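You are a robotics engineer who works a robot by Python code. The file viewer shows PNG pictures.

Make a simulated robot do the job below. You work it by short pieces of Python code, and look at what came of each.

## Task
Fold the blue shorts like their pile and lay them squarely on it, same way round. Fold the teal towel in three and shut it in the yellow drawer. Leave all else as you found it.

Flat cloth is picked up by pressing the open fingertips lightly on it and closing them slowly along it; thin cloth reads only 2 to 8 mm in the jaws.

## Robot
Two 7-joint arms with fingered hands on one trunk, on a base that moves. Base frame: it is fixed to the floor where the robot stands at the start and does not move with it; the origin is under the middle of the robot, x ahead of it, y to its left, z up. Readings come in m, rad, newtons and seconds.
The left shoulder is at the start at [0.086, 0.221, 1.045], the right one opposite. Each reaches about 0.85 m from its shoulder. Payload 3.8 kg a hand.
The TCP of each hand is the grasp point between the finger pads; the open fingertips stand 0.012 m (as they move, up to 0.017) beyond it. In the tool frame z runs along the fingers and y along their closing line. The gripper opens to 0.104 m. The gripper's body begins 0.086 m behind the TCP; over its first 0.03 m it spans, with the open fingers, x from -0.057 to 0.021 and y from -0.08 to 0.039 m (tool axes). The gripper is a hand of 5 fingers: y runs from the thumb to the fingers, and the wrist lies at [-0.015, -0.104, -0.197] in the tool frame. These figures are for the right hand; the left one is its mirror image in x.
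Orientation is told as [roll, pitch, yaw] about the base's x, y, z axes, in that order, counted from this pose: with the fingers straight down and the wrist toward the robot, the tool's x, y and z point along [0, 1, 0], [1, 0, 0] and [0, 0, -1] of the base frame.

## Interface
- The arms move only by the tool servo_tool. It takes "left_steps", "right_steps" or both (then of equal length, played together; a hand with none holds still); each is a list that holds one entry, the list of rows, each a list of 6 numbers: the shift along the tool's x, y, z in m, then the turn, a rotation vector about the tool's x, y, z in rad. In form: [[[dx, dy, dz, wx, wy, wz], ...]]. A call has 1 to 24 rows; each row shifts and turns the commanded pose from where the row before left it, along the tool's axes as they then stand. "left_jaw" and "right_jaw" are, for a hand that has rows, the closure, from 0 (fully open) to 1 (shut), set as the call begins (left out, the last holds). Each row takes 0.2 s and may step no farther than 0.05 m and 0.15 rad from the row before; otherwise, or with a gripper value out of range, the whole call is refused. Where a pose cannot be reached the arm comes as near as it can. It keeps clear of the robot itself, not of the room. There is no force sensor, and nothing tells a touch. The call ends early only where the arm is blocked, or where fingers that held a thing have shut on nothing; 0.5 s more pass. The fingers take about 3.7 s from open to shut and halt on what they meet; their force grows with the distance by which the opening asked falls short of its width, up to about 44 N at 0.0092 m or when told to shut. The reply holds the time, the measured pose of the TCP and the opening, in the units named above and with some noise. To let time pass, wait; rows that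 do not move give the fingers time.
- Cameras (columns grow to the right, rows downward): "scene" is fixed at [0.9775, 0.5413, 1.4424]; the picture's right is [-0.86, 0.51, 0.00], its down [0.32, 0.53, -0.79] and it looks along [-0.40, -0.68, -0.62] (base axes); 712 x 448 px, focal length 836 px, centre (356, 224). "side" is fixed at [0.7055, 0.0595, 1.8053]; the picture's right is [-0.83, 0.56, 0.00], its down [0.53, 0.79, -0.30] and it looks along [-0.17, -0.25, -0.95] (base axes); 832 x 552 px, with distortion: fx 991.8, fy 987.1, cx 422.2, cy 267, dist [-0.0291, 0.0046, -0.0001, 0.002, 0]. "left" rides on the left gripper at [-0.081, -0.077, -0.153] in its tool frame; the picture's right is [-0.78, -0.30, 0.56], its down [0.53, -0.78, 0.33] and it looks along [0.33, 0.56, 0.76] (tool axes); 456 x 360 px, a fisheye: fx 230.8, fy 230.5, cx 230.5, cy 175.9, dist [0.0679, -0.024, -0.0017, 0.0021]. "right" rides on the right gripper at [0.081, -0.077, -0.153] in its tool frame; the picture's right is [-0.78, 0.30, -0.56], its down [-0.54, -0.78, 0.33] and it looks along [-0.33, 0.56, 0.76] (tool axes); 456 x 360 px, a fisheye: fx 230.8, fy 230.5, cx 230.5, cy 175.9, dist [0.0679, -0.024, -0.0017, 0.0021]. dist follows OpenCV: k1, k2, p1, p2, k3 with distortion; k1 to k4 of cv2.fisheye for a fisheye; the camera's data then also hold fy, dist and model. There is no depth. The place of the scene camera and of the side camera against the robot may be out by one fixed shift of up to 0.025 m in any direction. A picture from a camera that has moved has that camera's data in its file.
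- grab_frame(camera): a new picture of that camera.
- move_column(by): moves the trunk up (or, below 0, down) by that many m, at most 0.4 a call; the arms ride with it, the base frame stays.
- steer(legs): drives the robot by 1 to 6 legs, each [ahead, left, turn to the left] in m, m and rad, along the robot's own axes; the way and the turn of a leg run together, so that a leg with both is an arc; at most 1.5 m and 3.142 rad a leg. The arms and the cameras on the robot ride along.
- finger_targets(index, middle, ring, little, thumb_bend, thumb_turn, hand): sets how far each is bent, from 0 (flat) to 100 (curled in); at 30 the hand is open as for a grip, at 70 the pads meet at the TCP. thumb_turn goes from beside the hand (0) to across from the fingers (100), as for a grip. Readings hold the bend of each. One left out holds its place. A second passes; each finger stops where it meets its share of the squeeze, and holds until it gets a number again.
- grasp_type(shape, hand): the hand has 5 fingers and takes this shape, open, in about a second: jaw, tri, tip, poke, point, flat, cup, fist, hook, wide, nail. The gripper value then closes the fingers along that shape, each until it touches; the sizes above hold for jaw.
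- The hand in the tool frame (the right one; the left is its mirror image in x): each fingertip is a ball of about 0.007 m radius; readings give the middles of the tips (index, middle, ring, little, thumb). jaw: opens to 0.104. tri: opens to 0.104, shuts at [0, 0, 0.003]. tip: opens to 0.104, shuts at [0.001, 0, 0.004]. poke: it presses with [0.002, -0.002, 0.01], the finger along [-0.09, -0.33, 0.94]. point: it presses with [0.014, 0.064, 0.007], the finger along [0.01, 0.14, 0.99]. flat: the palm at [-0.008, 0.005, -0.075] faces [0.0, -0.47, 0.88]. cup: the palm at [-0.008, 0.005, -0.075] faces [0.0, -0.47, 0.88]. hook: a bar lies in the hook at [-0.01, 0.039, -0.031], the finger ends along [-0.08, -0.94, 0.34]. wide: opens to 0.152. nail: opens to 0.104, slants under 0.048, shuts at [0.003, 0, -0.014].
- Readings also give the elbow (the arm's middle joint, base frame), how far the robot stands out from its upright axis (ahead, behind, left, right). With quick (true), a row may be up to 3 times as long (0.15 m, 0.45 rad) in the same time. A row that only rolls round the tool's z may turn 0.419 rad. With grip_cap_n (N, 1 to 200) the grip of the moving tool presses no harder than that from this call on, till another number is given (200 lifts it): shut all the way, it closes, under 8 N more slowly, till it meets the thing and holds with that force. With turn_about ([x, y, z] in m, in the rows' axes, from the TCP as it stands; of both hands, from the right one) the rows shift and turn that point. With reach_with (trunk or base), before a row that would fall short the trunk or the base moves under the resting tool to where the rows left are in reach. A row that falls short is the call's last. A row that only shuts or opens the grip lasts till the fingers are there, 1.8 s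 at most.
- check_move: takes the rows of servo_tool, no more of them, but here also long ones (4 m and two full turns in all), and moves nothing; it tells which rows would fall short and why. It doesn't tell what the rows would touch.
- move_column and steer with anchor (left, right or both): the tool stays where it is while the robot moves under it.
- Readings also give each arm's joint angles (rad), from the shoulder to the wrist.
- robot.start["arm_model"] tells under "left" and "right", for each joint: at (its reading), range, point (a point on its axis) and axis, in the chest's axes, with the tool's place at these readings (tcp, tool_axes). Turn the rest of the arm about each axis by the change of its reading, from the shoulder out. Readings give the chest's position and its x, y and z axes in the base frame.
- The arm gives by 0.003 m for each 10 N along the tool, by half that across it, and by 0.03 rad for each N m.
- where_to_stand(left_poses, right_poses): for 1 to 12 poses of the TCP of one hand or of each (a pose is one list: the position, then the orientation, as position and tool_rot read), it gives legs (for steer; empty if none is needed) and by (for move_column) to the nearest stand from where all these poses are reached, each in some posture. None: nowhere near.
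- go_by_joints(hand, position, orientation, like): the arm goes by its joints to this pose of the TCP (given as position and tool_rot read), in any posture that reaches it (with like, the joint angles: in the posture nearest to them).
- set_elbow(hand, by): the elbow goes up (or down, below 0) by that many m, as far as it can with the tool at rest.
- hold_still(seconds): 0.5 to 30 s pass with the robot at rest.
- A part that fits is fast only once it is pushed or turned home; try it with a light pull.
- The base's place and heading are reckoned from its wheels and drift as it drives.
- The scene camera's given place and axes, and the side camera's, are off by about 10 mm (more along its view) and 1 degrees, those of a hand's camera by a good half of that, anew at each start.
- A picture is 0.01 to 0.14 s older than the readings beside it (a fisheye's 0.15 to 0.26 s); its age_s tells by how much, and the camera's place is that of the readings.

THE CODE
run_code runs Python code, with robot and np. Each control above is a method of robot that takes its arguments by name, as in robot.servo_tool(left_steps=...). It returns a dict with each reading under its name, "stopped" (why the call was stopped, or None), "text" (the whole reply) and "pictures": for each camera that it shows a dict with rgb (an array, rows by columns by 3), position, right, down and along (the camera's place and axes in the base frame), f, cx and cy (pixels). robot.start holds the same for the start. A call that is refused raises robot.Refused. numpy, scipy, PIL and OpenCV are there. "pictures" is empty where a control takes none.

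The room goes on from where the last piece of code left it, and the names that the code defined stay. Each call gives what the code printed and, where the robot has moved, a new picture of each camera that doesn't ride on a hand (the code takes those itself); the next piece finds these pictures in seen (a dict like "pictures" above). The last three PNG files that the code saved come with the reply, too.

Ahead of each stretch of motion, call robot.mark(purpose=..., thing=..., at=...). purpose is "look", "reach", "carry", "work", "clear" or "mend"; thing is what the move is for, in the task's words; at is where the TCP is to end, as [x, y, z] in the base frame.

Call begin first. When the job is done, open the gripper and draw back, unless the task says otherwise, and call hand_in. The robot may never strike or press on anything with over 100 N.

Request:
begin()

```text
The code runs in /workdir/runs/start0.
time_s: 0.0
left_position: [0.5872, 0.0896, 0.9047]
left_tool_rot: [0.0, -0.002, -0.007]
left_gripper_width: 0.1036
left_shape: jaw
left_bend: [30.0, 30.0, 30.0, 30.0, 30.0, 97.0]
left_fingertips: [[-0.0057, 0.0575, 0.0041], [0.0114, 0.0598, 0.0039], [0.0284, 0.0603, -0.0008], [0.0429, 0.0574, -0.0192], [0.0007, -0.0593, 0.0023]]
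left_joint angles: [1.421, 0.565, -0.918, 1.869, 0.744, -1.709, 0.932]
left_elbow: [0.3301, 0.358, 0.9559]
right_position: [0.4414, -0.33, 0.8333]
right_tool_rot: [0.004, -0.009, 0.002]
right_gripper_width: 0.1036
right_shape: jaw
right_bend: [30.0, 30.0, 30.0, 30.0, 30.0, 97.0]
right_fingertips: [[0.0062, 0.0575, 0.0026], [-0.0108, 0.0585, 0.004], [-0.0273, 0.0585, 0.0001], [-0.0432, 0.0568, -0.0187], [0.0, -0.0588, 0.0022]]
right_joint angles: [-0.028, 0.955, 0.459, 2.409, 0.913, -1.471, 0.452]
right_elbow: [0.065, -0.4671, 0.8859]
trunk travel left (down, up): [-0.135, 0.321]
robot x, y, heading: [0.0011, -0.0029, 0.004]
stands out: [0.66, 0.37, 0.43, 0.55]
chest position: [0.0472, -0.0003, 1.055]
chest axes: [[0.964, 0.0, -0.2658], [0.0, 1.0, 0.0001], [0.2658, 0.0, 0.964]]
at 0 s; pictures: scene, side
```

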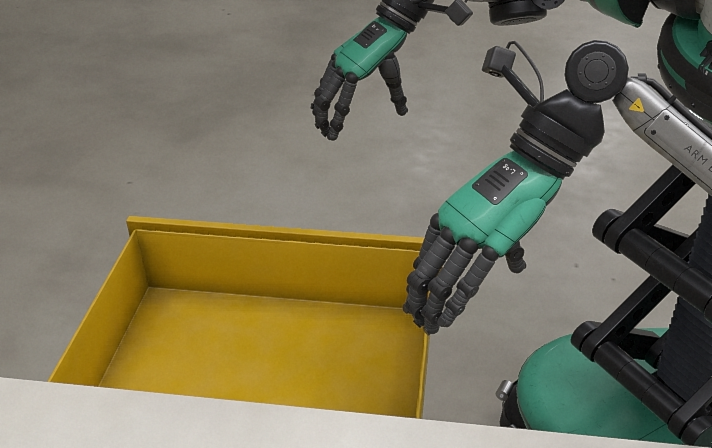

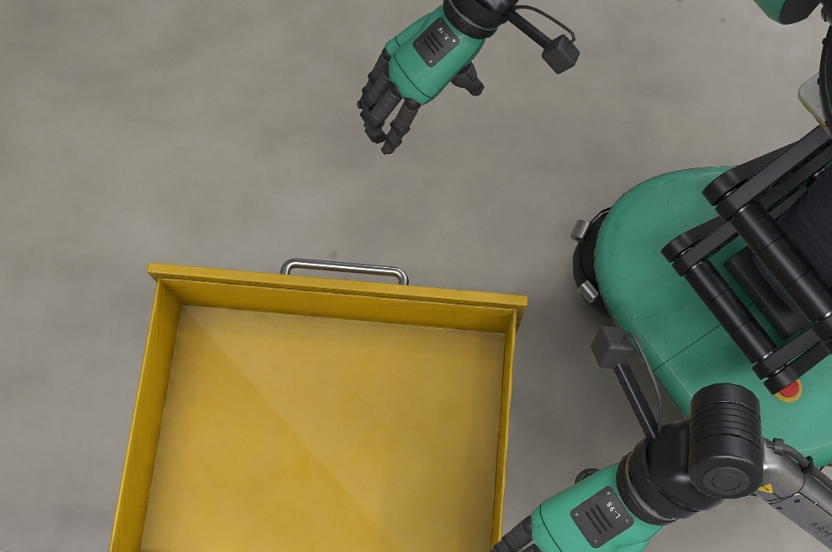

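```python
from PIL import Image
import json
for k,v in robot.start.items():
    if k not in('pictures','text'): print(k, v)
for c in ['left','right']:
    r=robot.grab_frame(camera=c)
    p=r['pictures'][c]
    print({k:v for k,v in p.items() if k!='rgb'})
    Image.fromarray(p['rgb']).resize((912,720),Image.LANCZOS).save(f'{c}.png')
for c,p in robot.start['pictures'].items(): print(c,{k:v for k,v in p.items() if k!='rgb'})
```

```text
stopped None
time_s 0.0
left_position [0.5872, 0.0896, 0.9047]
left_tool_rot [0.0, -0.002, -0.007]
left_gripper_width 0.1036
left_shape jaw
left_bend [30.0, 30.0, 30.0, 30.0, 30.0, 97.0]
left_fingertips [[-0.0057, 0.0575, 0.0041], [0.0114, 0.0598, 0.0039], [0.0284, 0.0603, -0.0008], [0.0429, 0.0574, -0.0192], [0.0007, -0.0593, 0.0023]]
left_joint angles [1.421, 0.565, -0.918, 1.869, 0.744, -1.709, 0.932]
left_elbow [0.3301, 0.358, 0.9559]
right_position [0.4414, -0.33, 0.8333]
right_tool_rot [0.004, -0.009, 0.002]
right_gripper_width 0.1036
right_shape jaw
right_bend [30.0, 30.0, 30.0, 30.0, 30.0, 97.0]
right_fingertips [[0.0062, 0.0575, 0.0026], [-0.0108, 0.0585, 0.004], [-0.0273, 0.0585, 0.0001], [-0.0432, 0.0568, -0.0187], [0.0, -0.0588, 0.0022]]
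right_joint angles [-0.028, 0.955, 0.459, 2.409, 0.913, -1.471, 0.452]
right_elbow [0.065, -0.4671, 0.8859]
trunk travel left (down, up) [-0.135, 0.321]
robot x, y, heading [0.0011, -0.0029, 0.004]
stands out [0.66, 0.37, 0.43, 0.55]
chest position [0.0472, -0.0003, 1.055]
chest axes [[0.964, 0.0, -0.2658], [0.0, 1.0, 0.0001], [0.2658, 0.0, 0.964]]
arm_model {'left': {'at': [1.41983, 0.56566, -0.91735, 1.8689, 0.74368, -1.70868, 0.93235], 'range': [[-1.15192, 2.96706], [-0.40143, 2.56563], [-2.56563, 2.56563], [0.03491, 2.51327], [-2.86234, 2.86234], [-2.00713, 2.00713], [-3.00197, 3.00197]], 'point': [[0.0396, 0.1521, 0.0002], [0.0396, 0.2212, 0.0002], [0.1128, 0.2681, -0.0109], [0.2985, 0.3579, -0.0209], [0.3522, 0.2834, 0.038], [0.4067, 0.1054, 0.1608], [0.4503, 0.1052, 0.1273]], 'axis': [[0.0, -1.0, 0.0001], [0.15, 0.0, 0.9887], [-0.8347, -0.536, 0.1267], [0.203, -0.5133, -0.8339], [-0.2442, 0.7982, -0.5508], [-0.4925, -0.5913, -0.6386], [-0.7938, 0.0045, 0.6082]], 'slides': [False, False, False, False, False, False, False], 'tcp': [0.56, 0.0896, -0.0013], 'tool_axes': [[0.007, 1.0, 0.0018], [0.9634, -0.0073, 0.268], [0.268, -0.0001, -0.9634]]}, 'right': {'at': [-0.0274, 0.95452, 0.45867, 2.40925, 0.91333, -1.47096, 0.45274], 'range': [[-1.15192, 2.96706], [-0.40143, 2.56563], [-2.56563, 2.56563], [0.03491, 2.51327], [-2.86234, 2.86234], [-2.00713, 2.00713], [-3.00197, 3.00197]], 'point': [[0.0396, -0.152, 0.0002], [0.0396, -0.221, 0.0002], [0.0383, -0.2925, -0.0504], [0.0619, -0.4669, -0.1585], [0.1463, -0.443, -0.0938], [0.284, -0.3458, 0.0522], [0.3279, -0.3456, 0.0191]], 'axis': [[0.0, -1.0, 0.0001], [-0.9996, 0.0, 0.0271], [-0.0157, -0.8161, -0.5777], [-0.4228, -0.5182, 0.7434], [0.6175, 0.4357, 0.6549], [0.2666, -0.8992, 0.3469], [0.7979, 0.004, -0.6028]], 'slides':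 [False, False, False, False, False, False, False], 'tcp': [0.4385, -0.3299, -0.1087], 'tool_axes': [[-0.0032, 1.0, 0.0024], [0.9616, 0.0024, 0.2745], [0.2745, 0.0032, -0.9616]]}}
{'position': array([0.5095, 0.0088, 1.0568]), 'right': array([-0.2987, -0.7744, -0.5578]), 'down': array([-0.7728,  0.5392, -0.3347]), 'along': array([ 0.5599,  0.3311, -0.7595]), 'f': 230.8, 'cx': 230.5, 'cy': 175.9, 'fy': 230.5, 'dist': array([ 0.0679, -0.024 , -0.0017,  0.0021]), 'model': 'fisheye', 'age_s': 0.205}
{'position': array([ 0.3635, -0.2512,  0.9855]), 'right': array([ 0.2936, -0.7768,  0.557 ]), 'down': array([-0.7714, -0.5367, -0.342 ]), 'along': array([ 0.5647, -0.3293, -0.7568]), 'f': 230.8, 'cx': 230.5, 'cy': 175.9, 'fy': 230.5, 'dist': array([ 0.0679, -0.024 , -0.0017,  0.0021]), 'model': 'fisheye', 'age_s': 0.207}
scene {'position': array([0.9775, 0.5413, 1.4424]), 'right': array([-0.8583,  0.5132,  0.    ]), 'down': array([ 0.3157,  0.528 , -0.7884]), 'along': array([-0.4046, -0.6767, -0.6152]), 'f': 836.0, 'cx': 356.0, 'cy': 224.0, 'age_s': 0.081}
right {'position': array([ 0.3635, -0.2512,  0.9855]), 'right': array([ 0.2936, -0.7768,  0.557 ]), 'down': array([-0.7714, -0.5367, -0.342 ]), 'along': array([ 0.5647, -0.3293, -0.7568]), 'f': 230.8, 'cx': 230.5, 'cy': 175.9, 'fy': 230.5, 'dist': array([ 0.0679, -0.024 , -0.0017,  0.0021]), 'model': 'fisheye', 'age_s': 0.207}
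left {'position': array([0.5095, 0.0088, 1.0568]), 'right': array([-0.2987, -0.7744, -0.5578]), 'down': array([-0.7728,  0.5392, -0.3347]), 'along': array([ 0.5599,  0.3311, -0.7595]), 'f': 230.8, 'cx': 230.5, 'cy': 175.9, 'fy': 230.5, 'dist': array([ 0.0679, -0.024 , -0.0017,  0.0021]), 'model': 'fisheye', 'age_s': 0.205}
side {'position': array([0.7055, 0.0595, 1.8053]), 'right': array([-0.8312,  0.5559,  0.    ]), 'down': array([ 0.53  ,  0.7925, -0.3019]), 'along': array([-0.1678, -0.2509, -0.9533]), 'f': 991.8, 'cx': 422.2, 'cy': 267.0, 'fy': 987.1, 'dist': array([-0.0291,  0.0046, -0.0001,  0.002 ,  0.    ]), 'model': 'radial', 'age_s': 0.071}
at 0 s; pictures: left.png, right.png
```

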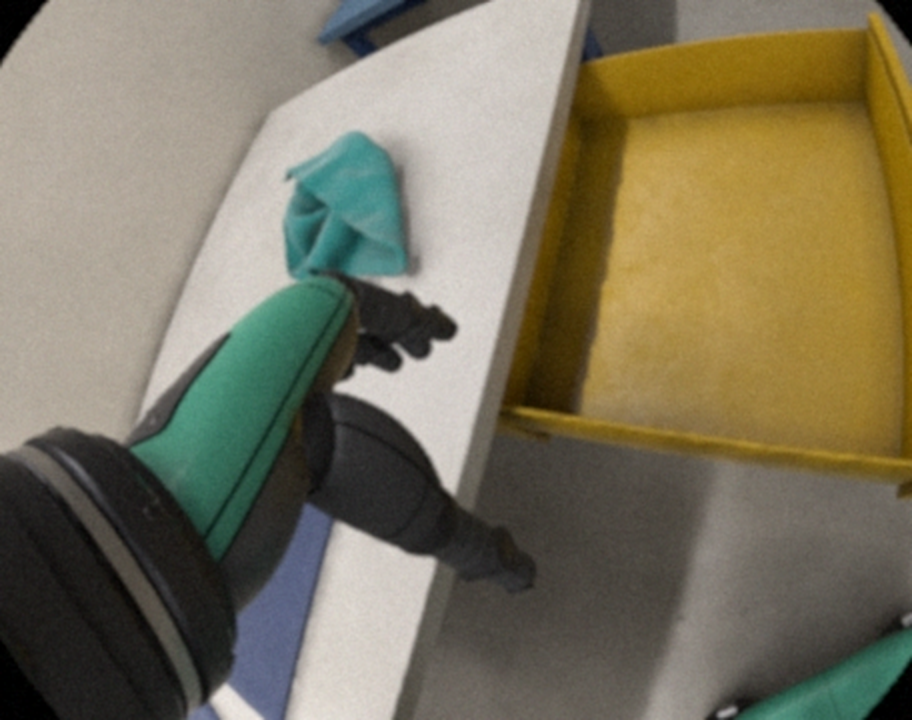

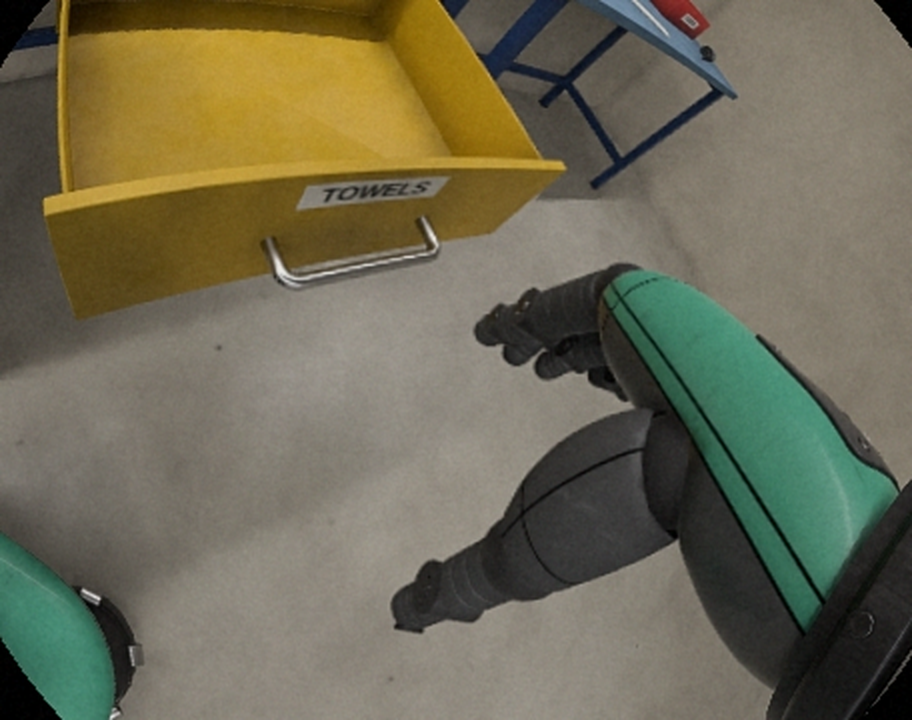

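```python
import cv2
from scipy.spatial.transform import Rotation as Rot
def Kof(p):
    return np.array([[p['f'],0,p['cx']],[0,p.get('fy',p['f']),p['cy']],[0,0,1.]])
def Rof(p): return np.array([p['right'],p['down'],p['along']],float)
def ray(p,uv):
    uv=np.array(uv,float).reshape(-1,1,2)
    m=p.get('model')
    if m=='fisheye':
        x=(uv[:,0,0]-p['cx'])/p['f']; y=(uv[:,0,1]-p['cy'])/p['fy']
        td=np.hypot(x,y); k=p['dist']; t=td.copy()
        for _ in range(20):
            fv=t*(1+k[0]*t**2+k[1]*t**4+k[2]*t**6+k[3]*t**8)-td
            df=1+3*k[0]*t**2+5*k[1]*t**4+7*k[2]*t**6+9*k[3]*t**8
            t=t-fv/df
        s=np.sin(t)/np.maximum(td,1e-9)
        d=np.stack([x*s,y*s,np.cos(t)],1)
    else:
        n=cv2.undistortPoints(uv,Kof(p),np.array(p['dist'],float) if m else None).reshape(-1,2)
        d=np.c_[n,np.ones(len(n))]; d/=np.linalg.norm(d,axis=1,keepdims=True)
    return d@Rof(p)
def proj(p,X):
    X=np.array(X,float).reshape(-1,3); c=(X-p['position'])@Rof(p).T
    m=p.get('model')
    if m=='fisheye':
        r=np.hypot(c[:,0],c[:,1]); t=np.arctan2(r,c[:,2]); k=p['dist']
        td=t*(1+k[0]*t**2+k[1]*t**4+k[2]*t**6+k[3]*t**8)
        s=td/np.maximum(r,1e-9)
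        return np.stack([p['cx']+p['f']*c[:,0]*s,p['cy']+p['fy']*c[:,1]*s],1)
    uv,_=cv2.projectPoints(c,np.zeros(3),np.zeros(3),Kof(p),np.array(p['dist'],float) if m else None)
    return uv.reshape(-1,2)
def onz(p,uv,z):
    d=ray(p,uv); t=(z-p['position'][2])/d[:,2]
    return p['position']+d*t[:,None]
def tri(*obs):
    A=np.zeros((3,3)); b=np.zeros(3); L=[]
    for p,uv in obs:
        d=ray(p,uv)[0]; M=np.eye(3)-np.outer(d,d); A+=M; b+=M@p['position']; L.append((M,p['position']))
    X=np.linalg.solve(A,b)
    return X.round(4),[round(float(np.linalg.norm(M@(X-o))),4) for M,o in L]
np.set_printoptions(precision=4,suppress=True,linewidth=150)
S0=dict(robot.start['pictures'])
for c in ['left','right']: S0[c]=robot.grab_frame(camera=c)['pictures'][c]
h=lambda u,v:((u+.5)/2-.5,(v+.5)/2-.5)
print('front far top corner',tri((S0['scene'],(128,217)),(S0['side'],(149,264)),(S0['right'],h(565,163))))
print('front near top corner',tri((S0['side'],(527,297)),(S0['right'],h(45,200))))
print('floor far front',tri((S0['scene'],(148,287)),(S0['side'],(183,305)),(S0['left'],h(866,100))))
print('handle',tri((S0['side'],(290,263)),(S0['right'],h(436,253))),tri((S0['side'],(402,272)),(S0['right'],h(287,282))))
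for z in [.7,.72,.75,.78,.8,.85]:
    print(z,onz(S0['scene'],[(0,377),(300,407),(700,447)],z)[:,:2].ravel(), onz(S0['left'],[h(580,10),h(497,340),h(440,560),h(400,700)],z)[:,:2].ravel())
```

```text
front far top corner (array([ 0.7797, -0.3739,  0.775 ]), [0.0105, 0.011, 0.0067])
front near top corner (array([ 0.4501, -0.1172,  0.7865]), [0.0023, 0.0023])
floor far front (array([ 0.7763, -0.3655,  0.6453]), [0.0038, 0.0064, 0.0037])
handle (array([ 0.6377, -0.3163,  0.7131]), [0.0008, 0.0008]) (array([ 0.5347, -0.2342,  0.7113]), [0.0023, 0.0023])
0.7 [ 0.9958 -0.2393  0.7155 -0.0199  0.3717  0.2493] [ 1.1668 -0.2152  0.7602  0.1244  0.5919  0.2595  0.4757  0.3546]
0.72 [ 0.9953 -0.2183  0.7226 -0.0048  0.3881  0.2572] [ 1.13   -0.2026  0.7461  0.1179  0.5873  0.2455  0.4776  0.3352]
0.75 [ 0.9945 -0.1868  0.7332  0.0179  0.4125  0.269 ] [ 1.0747 -0.1838  0.7251  0.1082  0.5803  0.2244  0.4805  0.3061]
0.78 [ 0.9938 -0.1552  0.7437  0.0406  0.437   0.2808] [ 1.0194 -0.1649  0.704   0.0985  0.5734  0.2033  0.4833  0.277 ]
0.8 [ 0.9933 -0.1342  0.7508  0.0557  0.4533  0.2886] [ 0.9826 -0.1524  0.6899  0.092   0.5688  0.1893  0.4852  0.2577]
0.85 [ 0.9921 -0.0816  0.7684  0.0935  0.4941  0.3083] [ 0.8905 -0.121   0.6548  0.0758  0.5572  0.1541  0.4899  0.2092]
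at 0 s; pictures: none, as the robot has not moved
```

```python
from PIL import ImageDraw
TH=np.arctan2(0.787,0.617)
def setframe(th):
    global TH,U,N
    TH=th; N=np.array([np.cos(th),np.sin(th),0]); U=np.array([np.sin(th),-np.cos(th),0])
setframe(TH)
def W(u,n,z): return U*u+N*n+np.array([0,0,z])
def T(X):
    X=np.array(X,float); return np.stack([X@U,X@N,X[...,2]],-1)
def ortho(p,z,ur,nr,res=0.002,grid=0.1,name=None,ret=False):
    us=np.arange(ur[0],ur[1],res); ns=np.arange(nr[1],nr[0],-res)
    uu,nn=np.meshgrid(us,ns)
    X=uu[...,None]*U+nn[...,None]*N+np.array([0,0,z])
    uv=proj(p,X.reshape(-1,3)).reshape(*uu.shape,2).astype(np.float32)
    c=(X-p['position'])@np.array(p['along']); 
    if p.get('model')!='fisheye': uv[c<0]=-10
    im=cv2.remap(p['rgb'],uv[...,0],uv[...,1],cv2.INTER_CUBIC)
    if ret: return im
    I=Image.fromarray(im); d=ImageDraw.Draw(I,'RGBA')
    if grid:
        for u in np.arange(np.ceil(ur[0]/grid)*grid,ur[1],grid):
            x=(u-ur[0])/res; d.line([(x,0),(x,I.size[1])],fill=(255,0,0,70)); d.text((x+2,2),f'{u:.2f}',fill=(255,0,0,255))
        for n in np.arange(np.ceil(nr[0]/grid)*grid,nr[1],grid):
            y=(nr[1]-n)/res; d.line([(0,y),(I.size[0],y)],fill=(255,0,0,70)); d.text((2,y+2),f'{n:.2f}',fill=(255,0,0,255))
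    if name: I.save(name)
    return I
ortho(S0['left'],0.80,(-0.8,1.4),(0,1.4),0.002,name='o1.png')
print(T(onz(S0['side'],[(575,270),(600,210),(650,180),(600,310)],0.15)), onz(S0['side'],[(575,270),(600,210),(650,180),(600,310)],0.15))
```

```text
[[ 0.2912 -0.0551  0.15  ]
 [ 0.2499 -0.1713  0.15  ]
 [ 0.1612 -0.2362  0.15  ]
 [ 0.246   0.0144  0.15  ]] [[ 0.1951 -0.223   0.15  ]
 [ 0.091  -0.289   0.15  ]
 [-0.0189 -0.2854  0.15  ]
 [ 0.2025 -0.1404  0.15  ]]
at 0 s; pictures: o1.png
```

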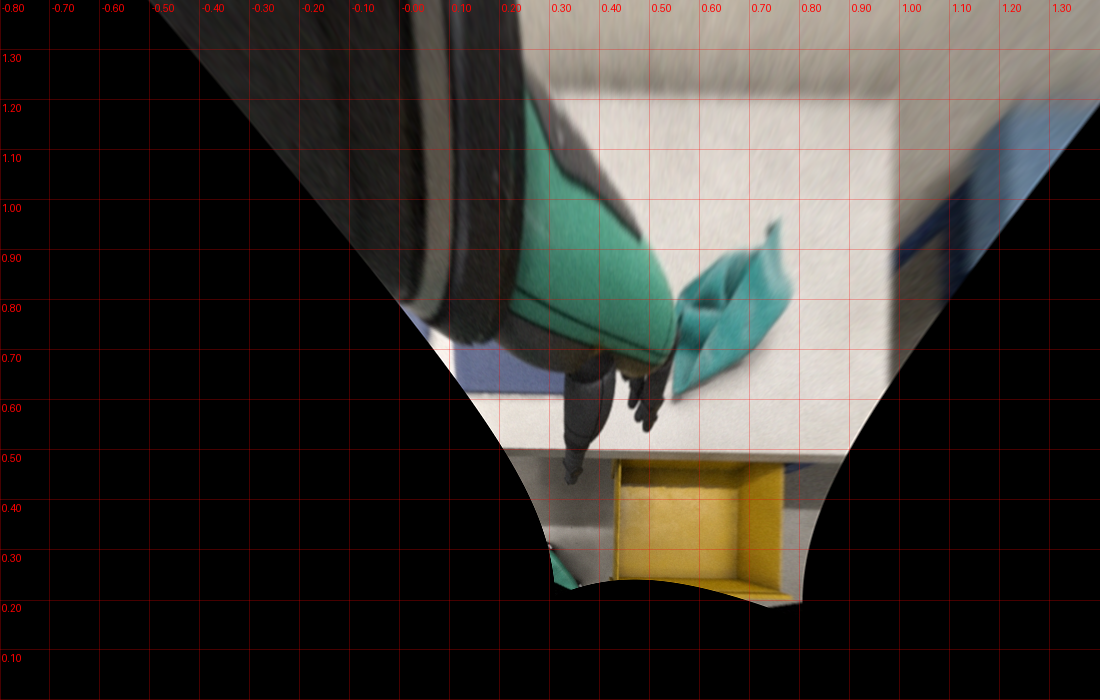

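```python
R0=np.array([[0,1,0],[1,0,0],[0,0,-1.]]).T
def rpy2R(rpy): return Rot.from_euler('xyz',rpy).as_matrix()@R0
def R2rpy(R): return Rot.from_matrix(R@R0.T).as_euler('xyz')
def pose(u,n,z,yaw=0,pitch=0,roll=0):
    return list(W(u,n,z))+[roll,pitch,TH+yaw]
for nn in [0.8,0.9,1.0,1.1]:
    r=robot.where_to_stand(left_poses=[pose(-0.2,0.6,0.81),pose(-0.2,nn,0.81)],right_poses=[pose(0.3,0.6,0.81),pose(0.3,nn,0.81)])
    print(nn,r['text'])
```

```text
0.8 legs: [[0.3, 0.225, 0.0]]
by: 0.0
0.9 legs: [[0.075, 0.375, 0.0], [0.0, 0.0, 1.047]]
by: 0.1
1.0 legs: [[0.075, 0.375, 0.0], [0.0, 0.0, 1.047]]
by: 0.1
1.1 legs: None
by: None
at 0 s; pictures: scene, side
```

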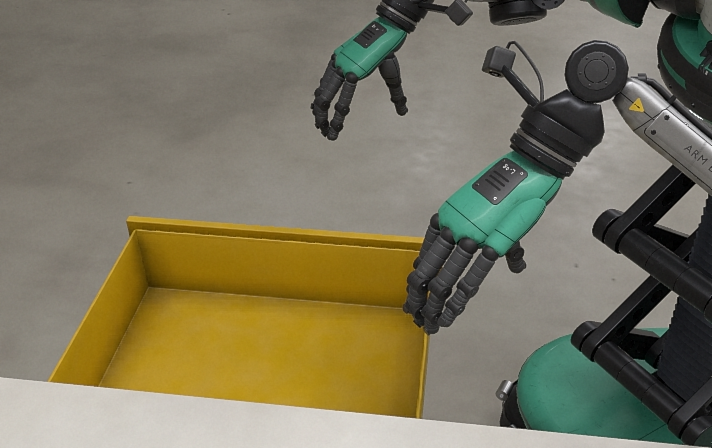

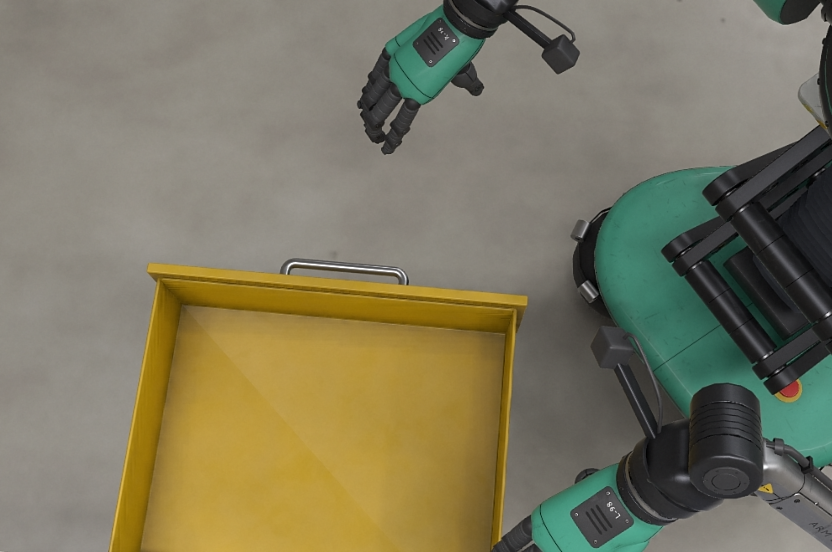

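```python
ST={}
def upd(r):
    ST.update({k:v for k,v in r.items() if k not in('pictures','text')}); return r
def brief(r=None):
    s=ST
    print('t',s['time_s'],'stopped',s.get('stopped'),'base',s['robot x, y, heading'],'baseT',T(list(s['robot x, y, heading'][:2])+[0])[:2],'chest',T(s['chest position']))
    for a in('left','right'):
        rp=np.array(s[a+'_tool_rot']); rp[2]-=TH
        print(' ',a,T(s[a+'_position']),'rpy',rp,'w',s[a+'_gripper_width'],'elbow',T(s[a+'_elbow']),'q',s[a+'_joint angles'])
def grab(*cs):
    out={}
    for c in cs or ('left','right'):
        out[c]=robot.grab_frame(camera=c)['pictures'][c]
    return out
def save2(P,name='hands.png',sc=2):
    ims=[np.array(Image.fromarray(p['rgb']).resize((456*sc,360*sc),Image.LANCZOS)) for p in P.values()]
    Image.fromarray(np.hstack(ims)).save(name)
def arc(dx,dy,th):
    if abs(th)<1e-6: return [dx,dy,0]
    V=np.array([[np.sin(th),-(1-np.cos(th))],[1-np.cos(th),np.sin(th)]])/th
    a=np.linalg.solve(V,[dx,dy]); return [float(a[0]),float(a[1]),float(th)]
robot.mark(purpose='reach',thing='blue shorts',at=list(W(-0.09,0.74,1.05)))
r=upd(robot.move_column(by=0.15)); print(r['text'])
d=W(0,0.15,0)
r=upd(robot.steer(legs=[arc(d[0],d[1],TH-0.004)])); print(r['text']); brief()
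robot.hold_still(seconds=0.5)
P1=grab(); save2(P1)
ortho(P1['left'],0.80,(-0.9,1.1),(0.3,1.4),0.002,name='o1.png');ortho(P1['right'],0.80,(-0.9,1.1),(0.3,1.4),0.002,name='o2.png')
```

```text
time_s: 2.4
left_position: [0.5876, 0.0897, 1.0531]
left_tool_rot: [0.0, 0.001, -0.005]
left_gripper_width: 0.1036
left_shape: jaw
left_bend: [30.0, 30.0, 30.0, 30.0, 30.0, 97.0]
left_fingertips: [[-0.0057, 0.0575, 0.0041], [0.0114, 0.0598, 0.0039], [0.0284, 0.0603, -0.0008], [0.0429, 0.0574, -0.0192], [0.0007, -0.0593, 0.0023]]
left_joint angles: [1.084, 0.347, -0.698, 1.644, 0.497, -1.698, 0.681]
left_elbow: [0.2819, 0.3029, 1.0802]
right_position: [0.4418, -0.3297, 0.9819]
right_tool_rot: [0.005, -0.008, 0.005]
right_gripper_width: 0.1036
right_shape: jaw
right_bend: [30.0, 30.0, 30.0, 30.0, 30.0, 97.0]
right_fingertips: [[0.0062, 0.0575, 0.0026], [-0.0108, 0.0585, 0.004], [-0.0273, 0.0585, 0.0001], [-0.0432, 0.0568, -0.0187], [0.0, -0.0588, 0.0022]]
right_joint angles: [0.056, 0.935, 0.176, 2.227, 0.829, -1.447, 0.422]
right_elbow: [0.0579, -0.459, 1.041]
trunk travel left (down, up): [-0.285, 0.171]
robot x, y, heading: [0.0011, -0.0029, 0.004]
stands out: [0.66, 0.37, 0.38, 0.54]
chest position: [-0.0063, -0.0003, 1.2135]
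chest axes: [[0.9969, 0.0001, -0.0793], [-0.0001, 1.0, 0.0002], [0.0793, -0.0002, 0.9969]]
time_s: 5.5
left_position: [0.4037, 0.6268, 1.0545]
left_tool_rot: [0.0, 0.0, 0.866]
left_gripper_width: 0.1036
left_shape: jaw
left_bend: [30.0, 30.0, 30.0, 30.0, 30.0, 97.0]
left_fingertips: [[-0.0057, 0.0575, 0.0041], [0.0114, 0.0598, 0.0039], [0.0284, 0.0603, -0.0008], [0.0429, 0.0574, -0.0192], [0.0007, -0.0593, 0.0023]]
left_joint angles: [1.087, 0.347, -0.698, 1.644, 0.497, -1.7, 0.682]
left_elbow: [0.0451, 0.5301, 1.08]
right_position: [0.6308, 0.2452, 0.9834]
right_tool_rot: [0.005, -0.011, 0.876]
right_gripper_width: 0.1036
right_shape: jaw
right_bend: [30.0, 30.0, 30.0, 30.0, 30.0, 97.0]
right_fingertips: [[0.0062, 0.0575, 0.0026], [-0.0108, 0.0585, 0.004], [-0.0273, 0.0585, 0.0001], [-0.0432, 0.0568, -0.0187], [0.0, -0.0588, 0.0022]]
right_joint angles: [0.056, 0.935, 0.178, 2.227, 0.831, -1.449, 0.422]
right_elbow: [0.483, -0.132, 1.0411]
trunk travel left (down, up): [-0.285, 0.171]
robot x, y, heading: [0.0955, 0.1198, 0.867]
stands out: [0.66, 0.39, 0.38, 0.54]
chest position: [0.0902, 0.1144, 1.2137]
chest axes: [[0.6416, 0.7629, -0.0791], [-0.7653, 0.6436, -0.0002], [0.0508, 0.0606, 0.9969]]
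t 5.5 stopped None base [0.0955, 0.1198, 0.867] baseT [0.0012 0.1532] chest [0.0004 0.1457 1.2137]
  left [-0.069   0.7424  1.0545] rpy [ 0.      0.     -0.0399] w 0.1036 elbow [-0.2916  0.445   1.08  ] q [1.087, 0.347, -0.698, 1.644, 0.497, -1.7, 0.682]
  right [0.3451 0.5822 0.9834] rpy [ 0.005  -0.011  -0.0299] w 0.1036 elbow [0.4616 0.1941 1.0411] q [0.056, 0.935, 0.178, 2.227, 0.831, -1.449, 0.422]
at 6 s; pictures: scene, side, hands.png, o1.png, o2.png
```

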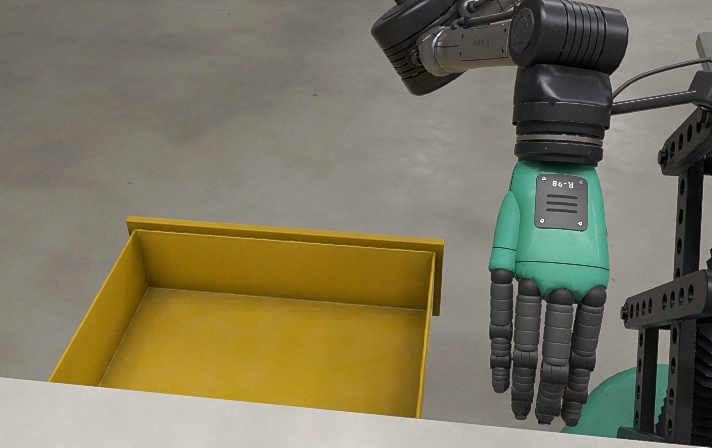

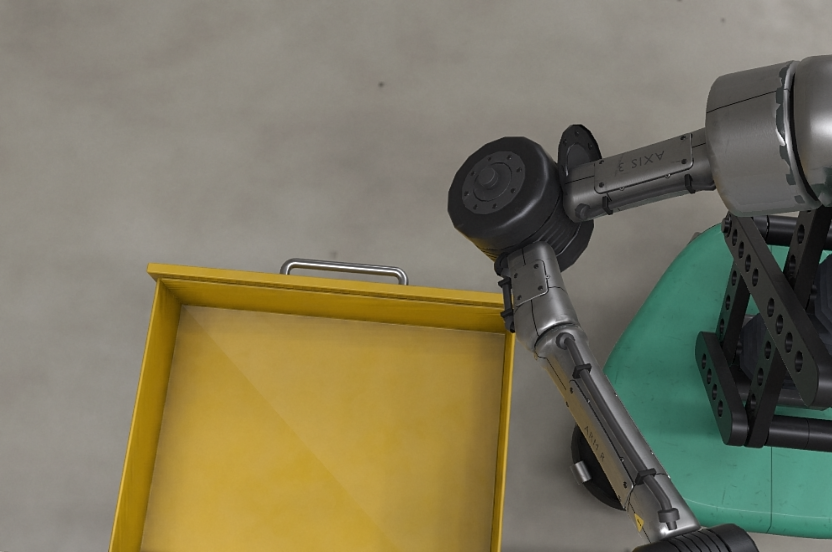

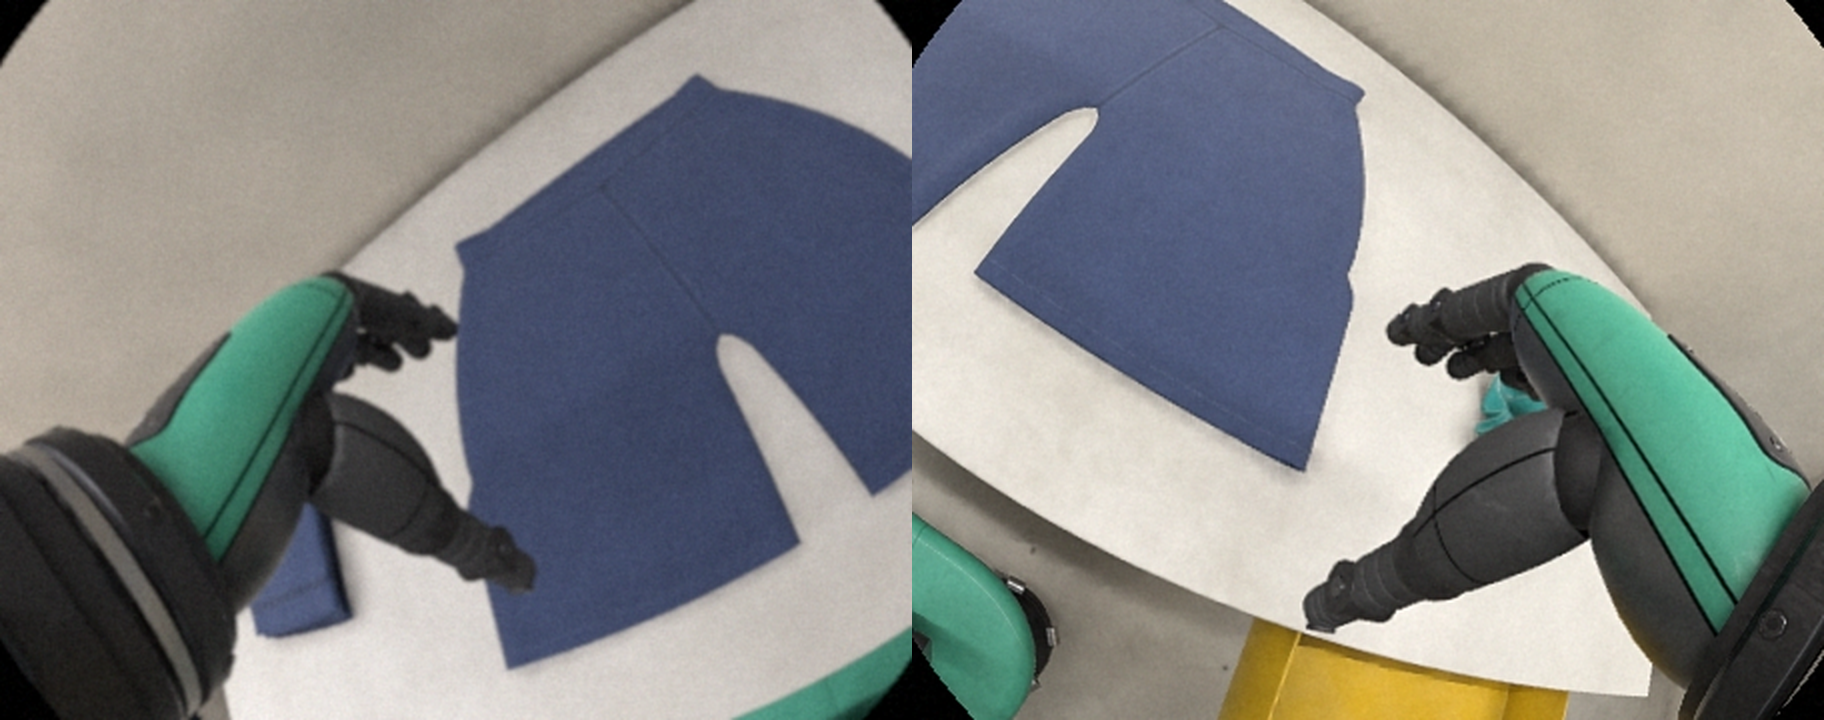

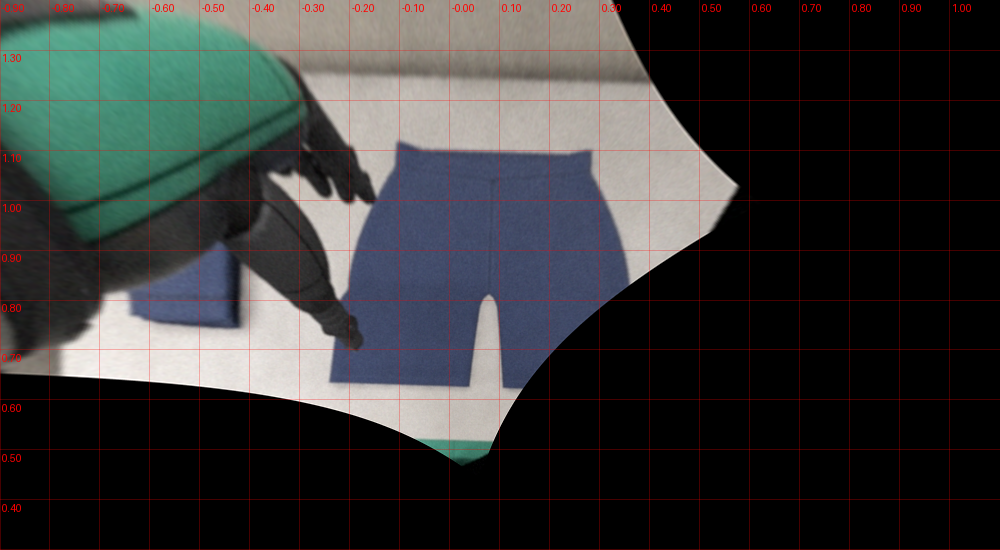

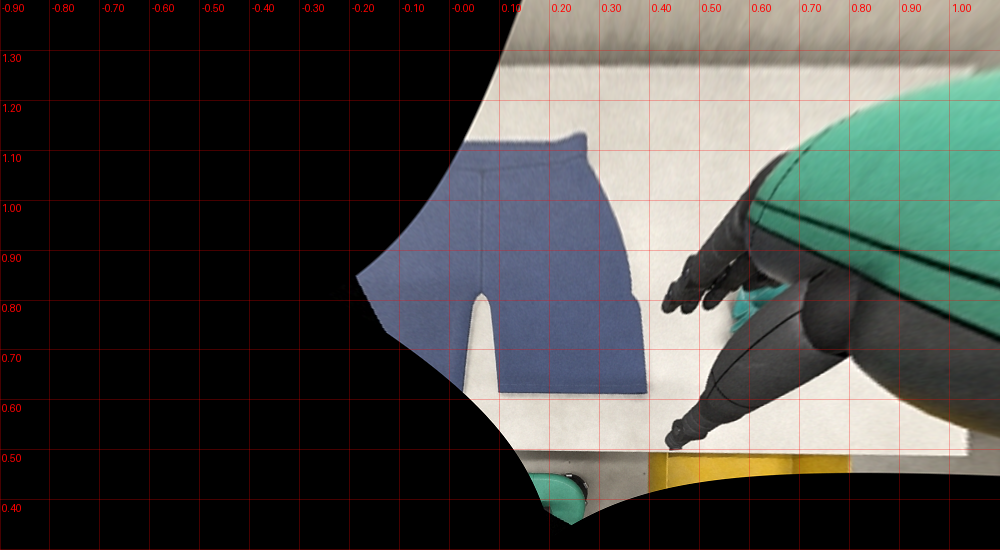

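```python
L,Rr=P1['left'],P1['right']
hr=lambda u,v:h(u-912,v)
for nm,a,b in [('crotch',(724,334),(1094,107)),('seam',(603,186),(1220,28)),('waistR',(697,74),(1365,92)),('innerR',(873,497),(975,272))]:
    X,e=tri((L,h(*a)),(Rr,hr(*b))); print(nm,T(X),e)
X,e=tri((S0['left'],h(272,110)),(S0['left'],h(272,111))) if 0 else (0,0)
im=Image.fromarray(L['rgb']).crop((90,220,210,340)).resize((840,840),Image.BICUBIC); im.save('c.png')
```

```text
crotch [0.0739 0.7995 0.8207] [0.004, 0.004]
seam [0.0806 1.0143 0.8241] [0.0018, 0.0018]
waistR [0.2692 1.0759 0.826 ] [0.0045, 0.0045]
innerR [0.1017 0.6203 0.8043] [0.0054, 0.0054]
at 6 s; pictures: c.png
```

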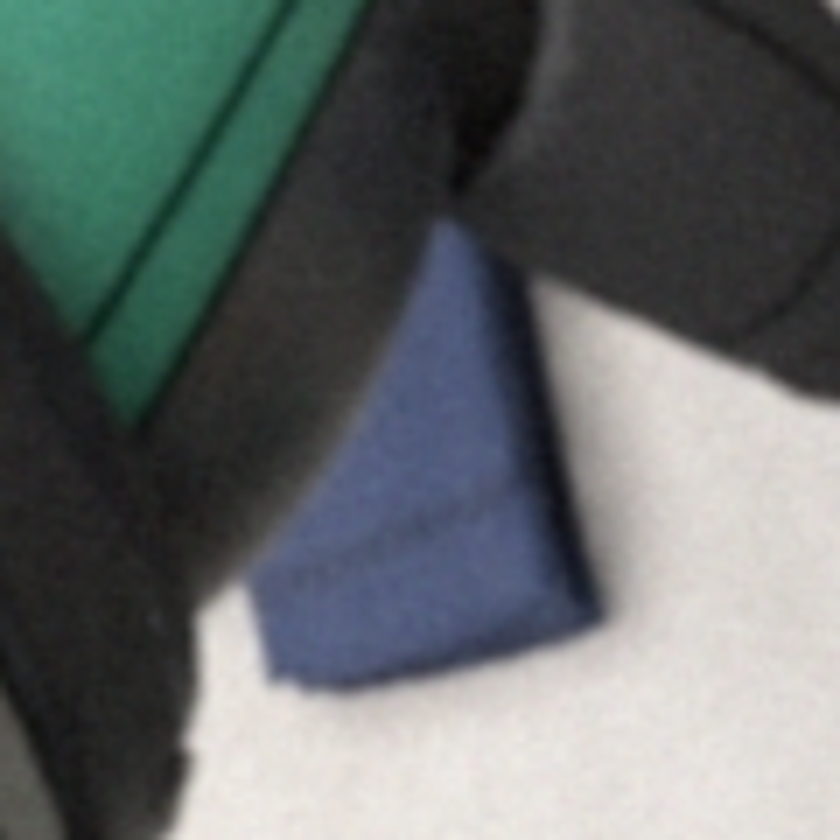

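```python
CAM={}
for a in('left','right'):
    Rt=rpy2R(ST[a+'_tool_rot']); p=P1[a]
    CAM[a]=(Rt.T@(p['position']-np.array(ST[a+'_position'])), Rof(p)@Rt)
    print(CAM[a])
def TR(yaw=0,pitch=0,roll=0): return rpy2R([roll,pitch,TH+yaw])
def camat(a,pos,R):
    p=dict(P1[a]); p['position']=np.array(pos)+R@CAM[a][0]; M=CAM[a][1]@R.T
    p['right'],p['down'],p['along']=M; return p
def cur(a): return np.array(ST[a+'_position']),rpy2R(ST[a+'_tool_rot'])
def rows_from(p0,Ra,poses):
    rows=[]
    for p,Rb in poses:
        rows.append([float(x) for x in np.r_[Ra.T@(p-p0),Rot.from_matrix(Ra.T@Rb).as_rotvec()]]); p0,Ra=p,Rb
    return rows
def check(a,poses):
    r=robot.check_move(**{a+'_steps':[rows_from(*cur(a),poses)]}); return r['text']
def preview(a,pos,R,pts,name):
    p=camat(a,pos,R); I=Image.fromarray(P1[a]['rgb']); d=ImageDraw.Draw(I)
    uv=proj(p,pts); d.polygon([tuple(x) for x in uv],outline=(255,0,0)); 
    print('cam',T(p['position']),uv.round().ravel())
    return np.array(I)
pile=[W(-0.72,0.72,0.84),W(-0.40,0.72,0.84),W(-0.40,1.2,0.84),W(-0.72,1.2,0.84)]
ims=[]
for (u,n,z,yaw,pt) in [(-0.45,0.6,1.05,0.9,0),(-0.4,0.65,1.05,1.1,0),(-0.35,0.7,1.05,1.2,-0.2),(-0.5,0.62,1.05,0.7,-0.2)]:
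    ims.append(preview('left',W(u,n,z),TR(yaw,pt),pile,'')); print(check('left',[(W(u,n,z),TR(yaw,pt))]))
Image.fromarray(np.vstack([np.hstack(ims[:2]),np.hstack(ims[2:])])).save('c.png')
```

```text
(array([-0.0816, -0.0772, -0.1523]), array([[-0.7766, -0.2937,  0.5573],
       [ 0.5336, -0.777 ,  0.334 ],
       [ 0.3349,  0.5568,  0.7602]]))
(array([ 0.0796, -0.0781, -0.1529]), array([[-0.7756,  0.2972, -0.5569],
       [-0.5363, -0.7755,  0.3329],
       [-0.3331,  0.5569,  0.7609]]))
cam [-0.3388  0.6159  1.2023] [219. 142. 362. 183. 400.  -0. 290.   6.]
every row is in reach
left fingertips at the last pose, as now bent (base frame): [[0.008, 0.807, 1.048], [-0.009, 0.804, 1.047], [-0.025, 0.801, 1.051], [-0.039, 0.795, 1.07], [0.03, 0.692, 1.048]]
cam [-0.2941  0.6877  1.2023] [213. 135. 329. 206. 424.  15. 310.   2.]
every row is in reach
left fingertips at the last pose, as now bent (base frame): [[0.067, 0.813, 1.048], [0.051, 0.806, 1.047], [0.035, 0.8, 1.051], [0.023, 0.791, 1.07], [0.111, 0.704, 1.049]]
cam [-0.2217  0.7376  1.1839] [220. 158. 303. 236. 436.  52. 329.  38.]
every row is in reach
left fingertips at the last pose, as now bent (base frame): [[0.132, 0.819, 1.059], [0.117, 0.811, 1.058], [0.102, 0.802, 1.063], [0.093, 0.789, 1.081], [0.186, 0.717, 1.037]]
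cam [-0.3693  0.5915  1.1839] [233. 194. 394. 212. 392.  31. 288.  55.]
every row is in reach
left fingertips at the last pose, as now bent (base frame): [[-0.007, 0.853, 1.059], [-0.024, 0.854, 1.058], [-0.041, 0.854, 1.063], [-0.056, 0.846, 1.081], [-0.009, 0.738, 1.037]]
at 6 s; pictures: scene, side, c.png
```

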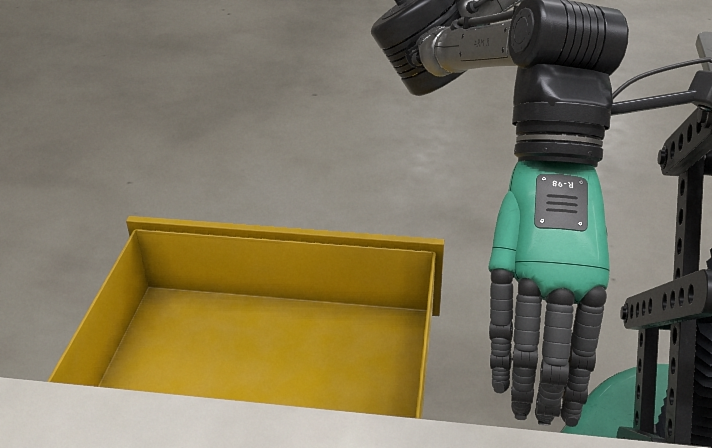

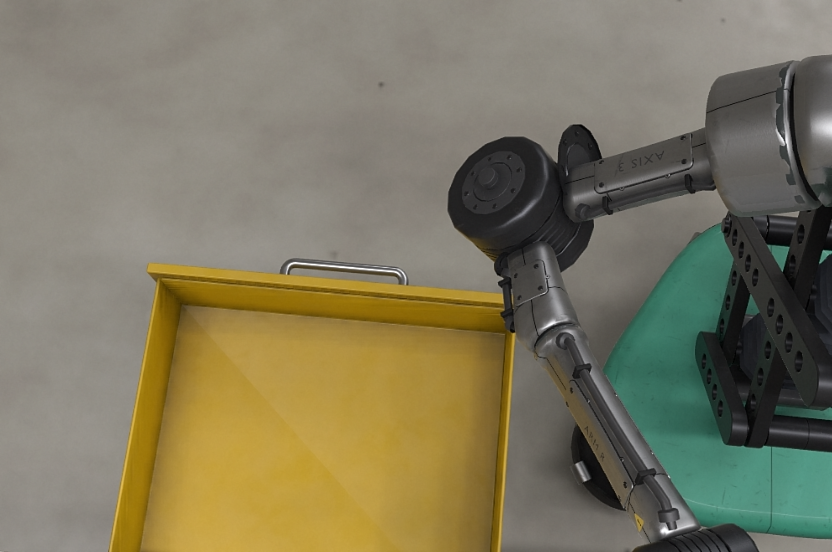

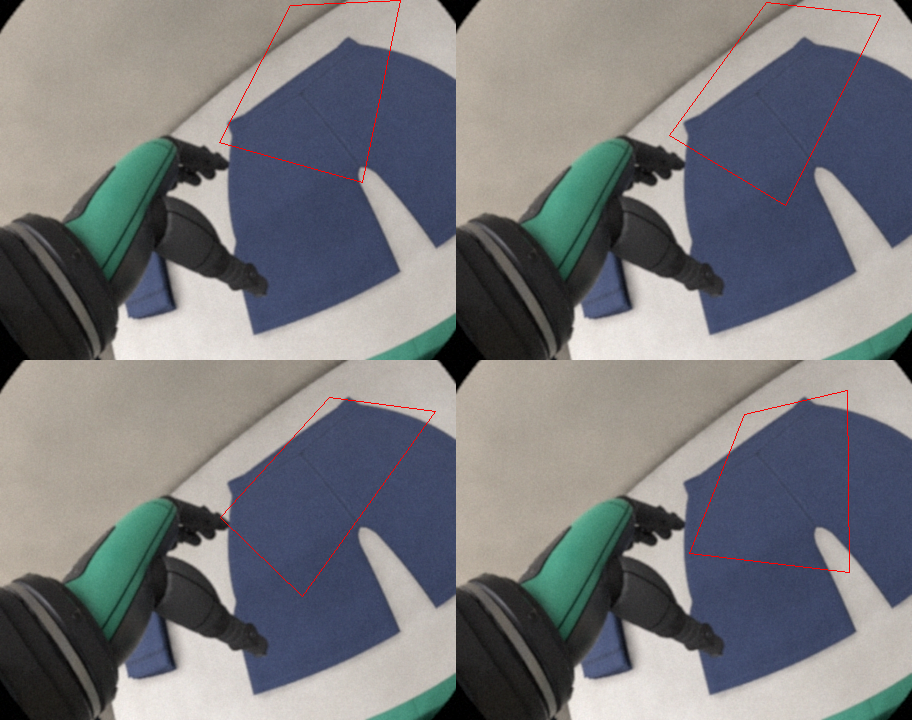

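```python
from scipy.spatial.transform import Slerp
from scipy.interpolate import PchipInterpolator, CubicSpline
CMD={a:cur(a) for a in('left','right')}
def sync(*arms):
    for a in arms or ('left','right'): CMD[a]=cur(a)
def dense(start,wps,smooth=True,M=400):
    P=[start]+list(wps)
    d=[max(np.linalg.norm(P[i+1][0]-P[i][0])/0.05,Rot.from_matrix(P[i][1].T@P[i+1][1]).magnitude()/0.15,1e-3) for i in range(len(P)-1)]
    return P,np.array(d)
def plan(wl,wr,v=0.04,w=0.12,smooth=True,ease=True,nmin=1):
    """waypoint lists for the two hands (same count if both) -> dict of pose lists"""
    arms={a:[CMD[a]]+list(x) for a,x in(('left',wl),('right',wr)) if x}
    K=len(next(iter(arms.values())))
    d=np.zeros(K-1)
    for P in arms.values():
        assert len(P)==K
        d=np.maximum(d,[max(np.linalg.norm(P[i+1][0]-P[i][0])/v,Rot.from_matrix(P[i][1].T@P[i+1][1]).magnitude()/w,1e-2) for i in range(K-1)])
    s=np.r_[0,np.cumsum(d)]
    n=max(nmin,int(np.ceil(s[-1]))+(1 if ease and s[-1]>2 else 0))
    while True:
        wt=np.ones(n)
        if ease and n>=4: wt[0]=wt[-1]=0.5
        t=np.cumsum(wt)/wt.sum()*s[-1]; t[-1]=s[-1]
        out={}; ok=True
        for a,P in arms.items():
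            X=np.array([p for p,_ in P])
            Xi=PchipInterpolator(s,X)(t) if smooth and K>2 else np.stack([np.interp(t,s,X[:,k]) for k in range(3)],1)
            Ri=Slerp(s,Rot.from_matrix([R for _,R in P]))(np.clip(t,0,s[-1])).as_matrix()
            out[a]=list(zip(Xi,Ri))
            rw=np.array(rows_from(*CMD[a],out[a]))
            if np.linalg.norm(rw[:,:3],axis=1).max()>0.0495 or np.linalg.norm(rw[:,3:],axis=1).max()>0.148: ok=False
        if ok: return out
        n+=1
def play(out,lj=None,rj=None,verbose=True,**kw):
    n=len(next(iter(out.values()))); k=int(np.ceil(n/24)); m=int(np.ceil(n/k))
    for i in range(0,n,m):
        args=dict(kw)
        for a,Ps in out.items():
            args[a+'_steps']=[rows_from(*CMD[a],Ps[i:i+m])]
        if i==0:
            if lj is not None: args['left_jaw']=lj
            if rj is not None: args['right_jaw']=rj
        r=upd(robot.servo_tool(**args))
        for a,Ps in out.items(): CMD[a]=Ps[i:i+m][-1]
        if r['stopped']:
            print('STOPPED',r['text']); sync(*out.keys()); break
    if verbose:
        brief()
        for a in out: print('  err',a,T(cur(a)[0]-CMD[a][0]),Rot.from_matrix(cur(a)[1]@CMD[a][1].T).as_rotvec())
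    return r
def go(l=None,r=None,lj=None,rj=None,v=0.04,w=0.12,smooth=True,ease=True,nmin=1,verbose=True,**kw):
    return play(plan(l,r,v,w,smooth,ease,nmin),lj,rj,verbose,**kw)
def PZ(u,n,z,yaw=0,pitch=0,roll=0): return (W(u,n,z),TR(yaw,pitch,roll))
tg=PZ(-0.53,0.68,1.0,0.7,-0.2)
print(check('left',[tg]))
robot.mark(purpose='look',thing='pile of shorts',at=list(tg[0]))
r=go(l=[tg]); print(r['text'][-400:], list(r['pictures']))
P2=grab('left'); save2(P2,sc=3)
ortho(P2['left'],0.84,(-0.9,-0.1),(0.5,1.3),0.001,grid=0.05,name='o1.png')
```

```text
every row is in reach
left fingertips at the last pose, as now bent (base frame): [[0.006, 0.919, 1.009], [-0.011, 0.92, 1.009], [-0.028, 0.919, 1.013], [-0.043, 0.912, 1.031], [0.004, 0.804, 0.987]]
t 9.1 stopped None base [0.0956, 0.1198, 0.867] baseT [0.0013 0.1533] chest [0.0006 0.1452 1.2133]
  left [-0.5299  0.6793  1.0007] rpy [-0.005  -0.202   0.7001] w 0.1036 elbow [-0.4857  0.2419  1.0988] q [0.171, 1.155, 0.096, 1.784, 0.543, -1.281, 0.906]
  right [0.3454 0.5817 0.9836] rpy [ 0.005  -0.011  -0.0299] w 0.1036 elbow [0.4625 0.1947 1.0411] q [0.058, 0.935, 0.18, 2.229, 0.831, -1.449, 0.422]
  err left [ 0.0001 -0.0007  0.0007] [ 0.0022 -0.0048 -0.0009]
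35, 0.18, 2.229, 0.831, -1.449, 0.422]
right_elbow: [0.4841, -0.1321, 1.0411]
left joints allow a turn about the tool's z of: [2.443, -1.222]
trunk travel left (down, up): [-0.285, 0.171]
robot x, y, heading: [0.0956, 0.1198, 0.867]
stands out: [0.57, 0.39, 0.63, 0.54]
chest position: [0.0901, 0.1139, 1.2133]
chest axes: [[0.6417, 0.7629, -0.0789], [-0.7653, 0.6437, 0.0], [0.0508, 0.0604, 0.9969]] []
at 9 s; pictures: scene, side, hands.png, o1.png
```

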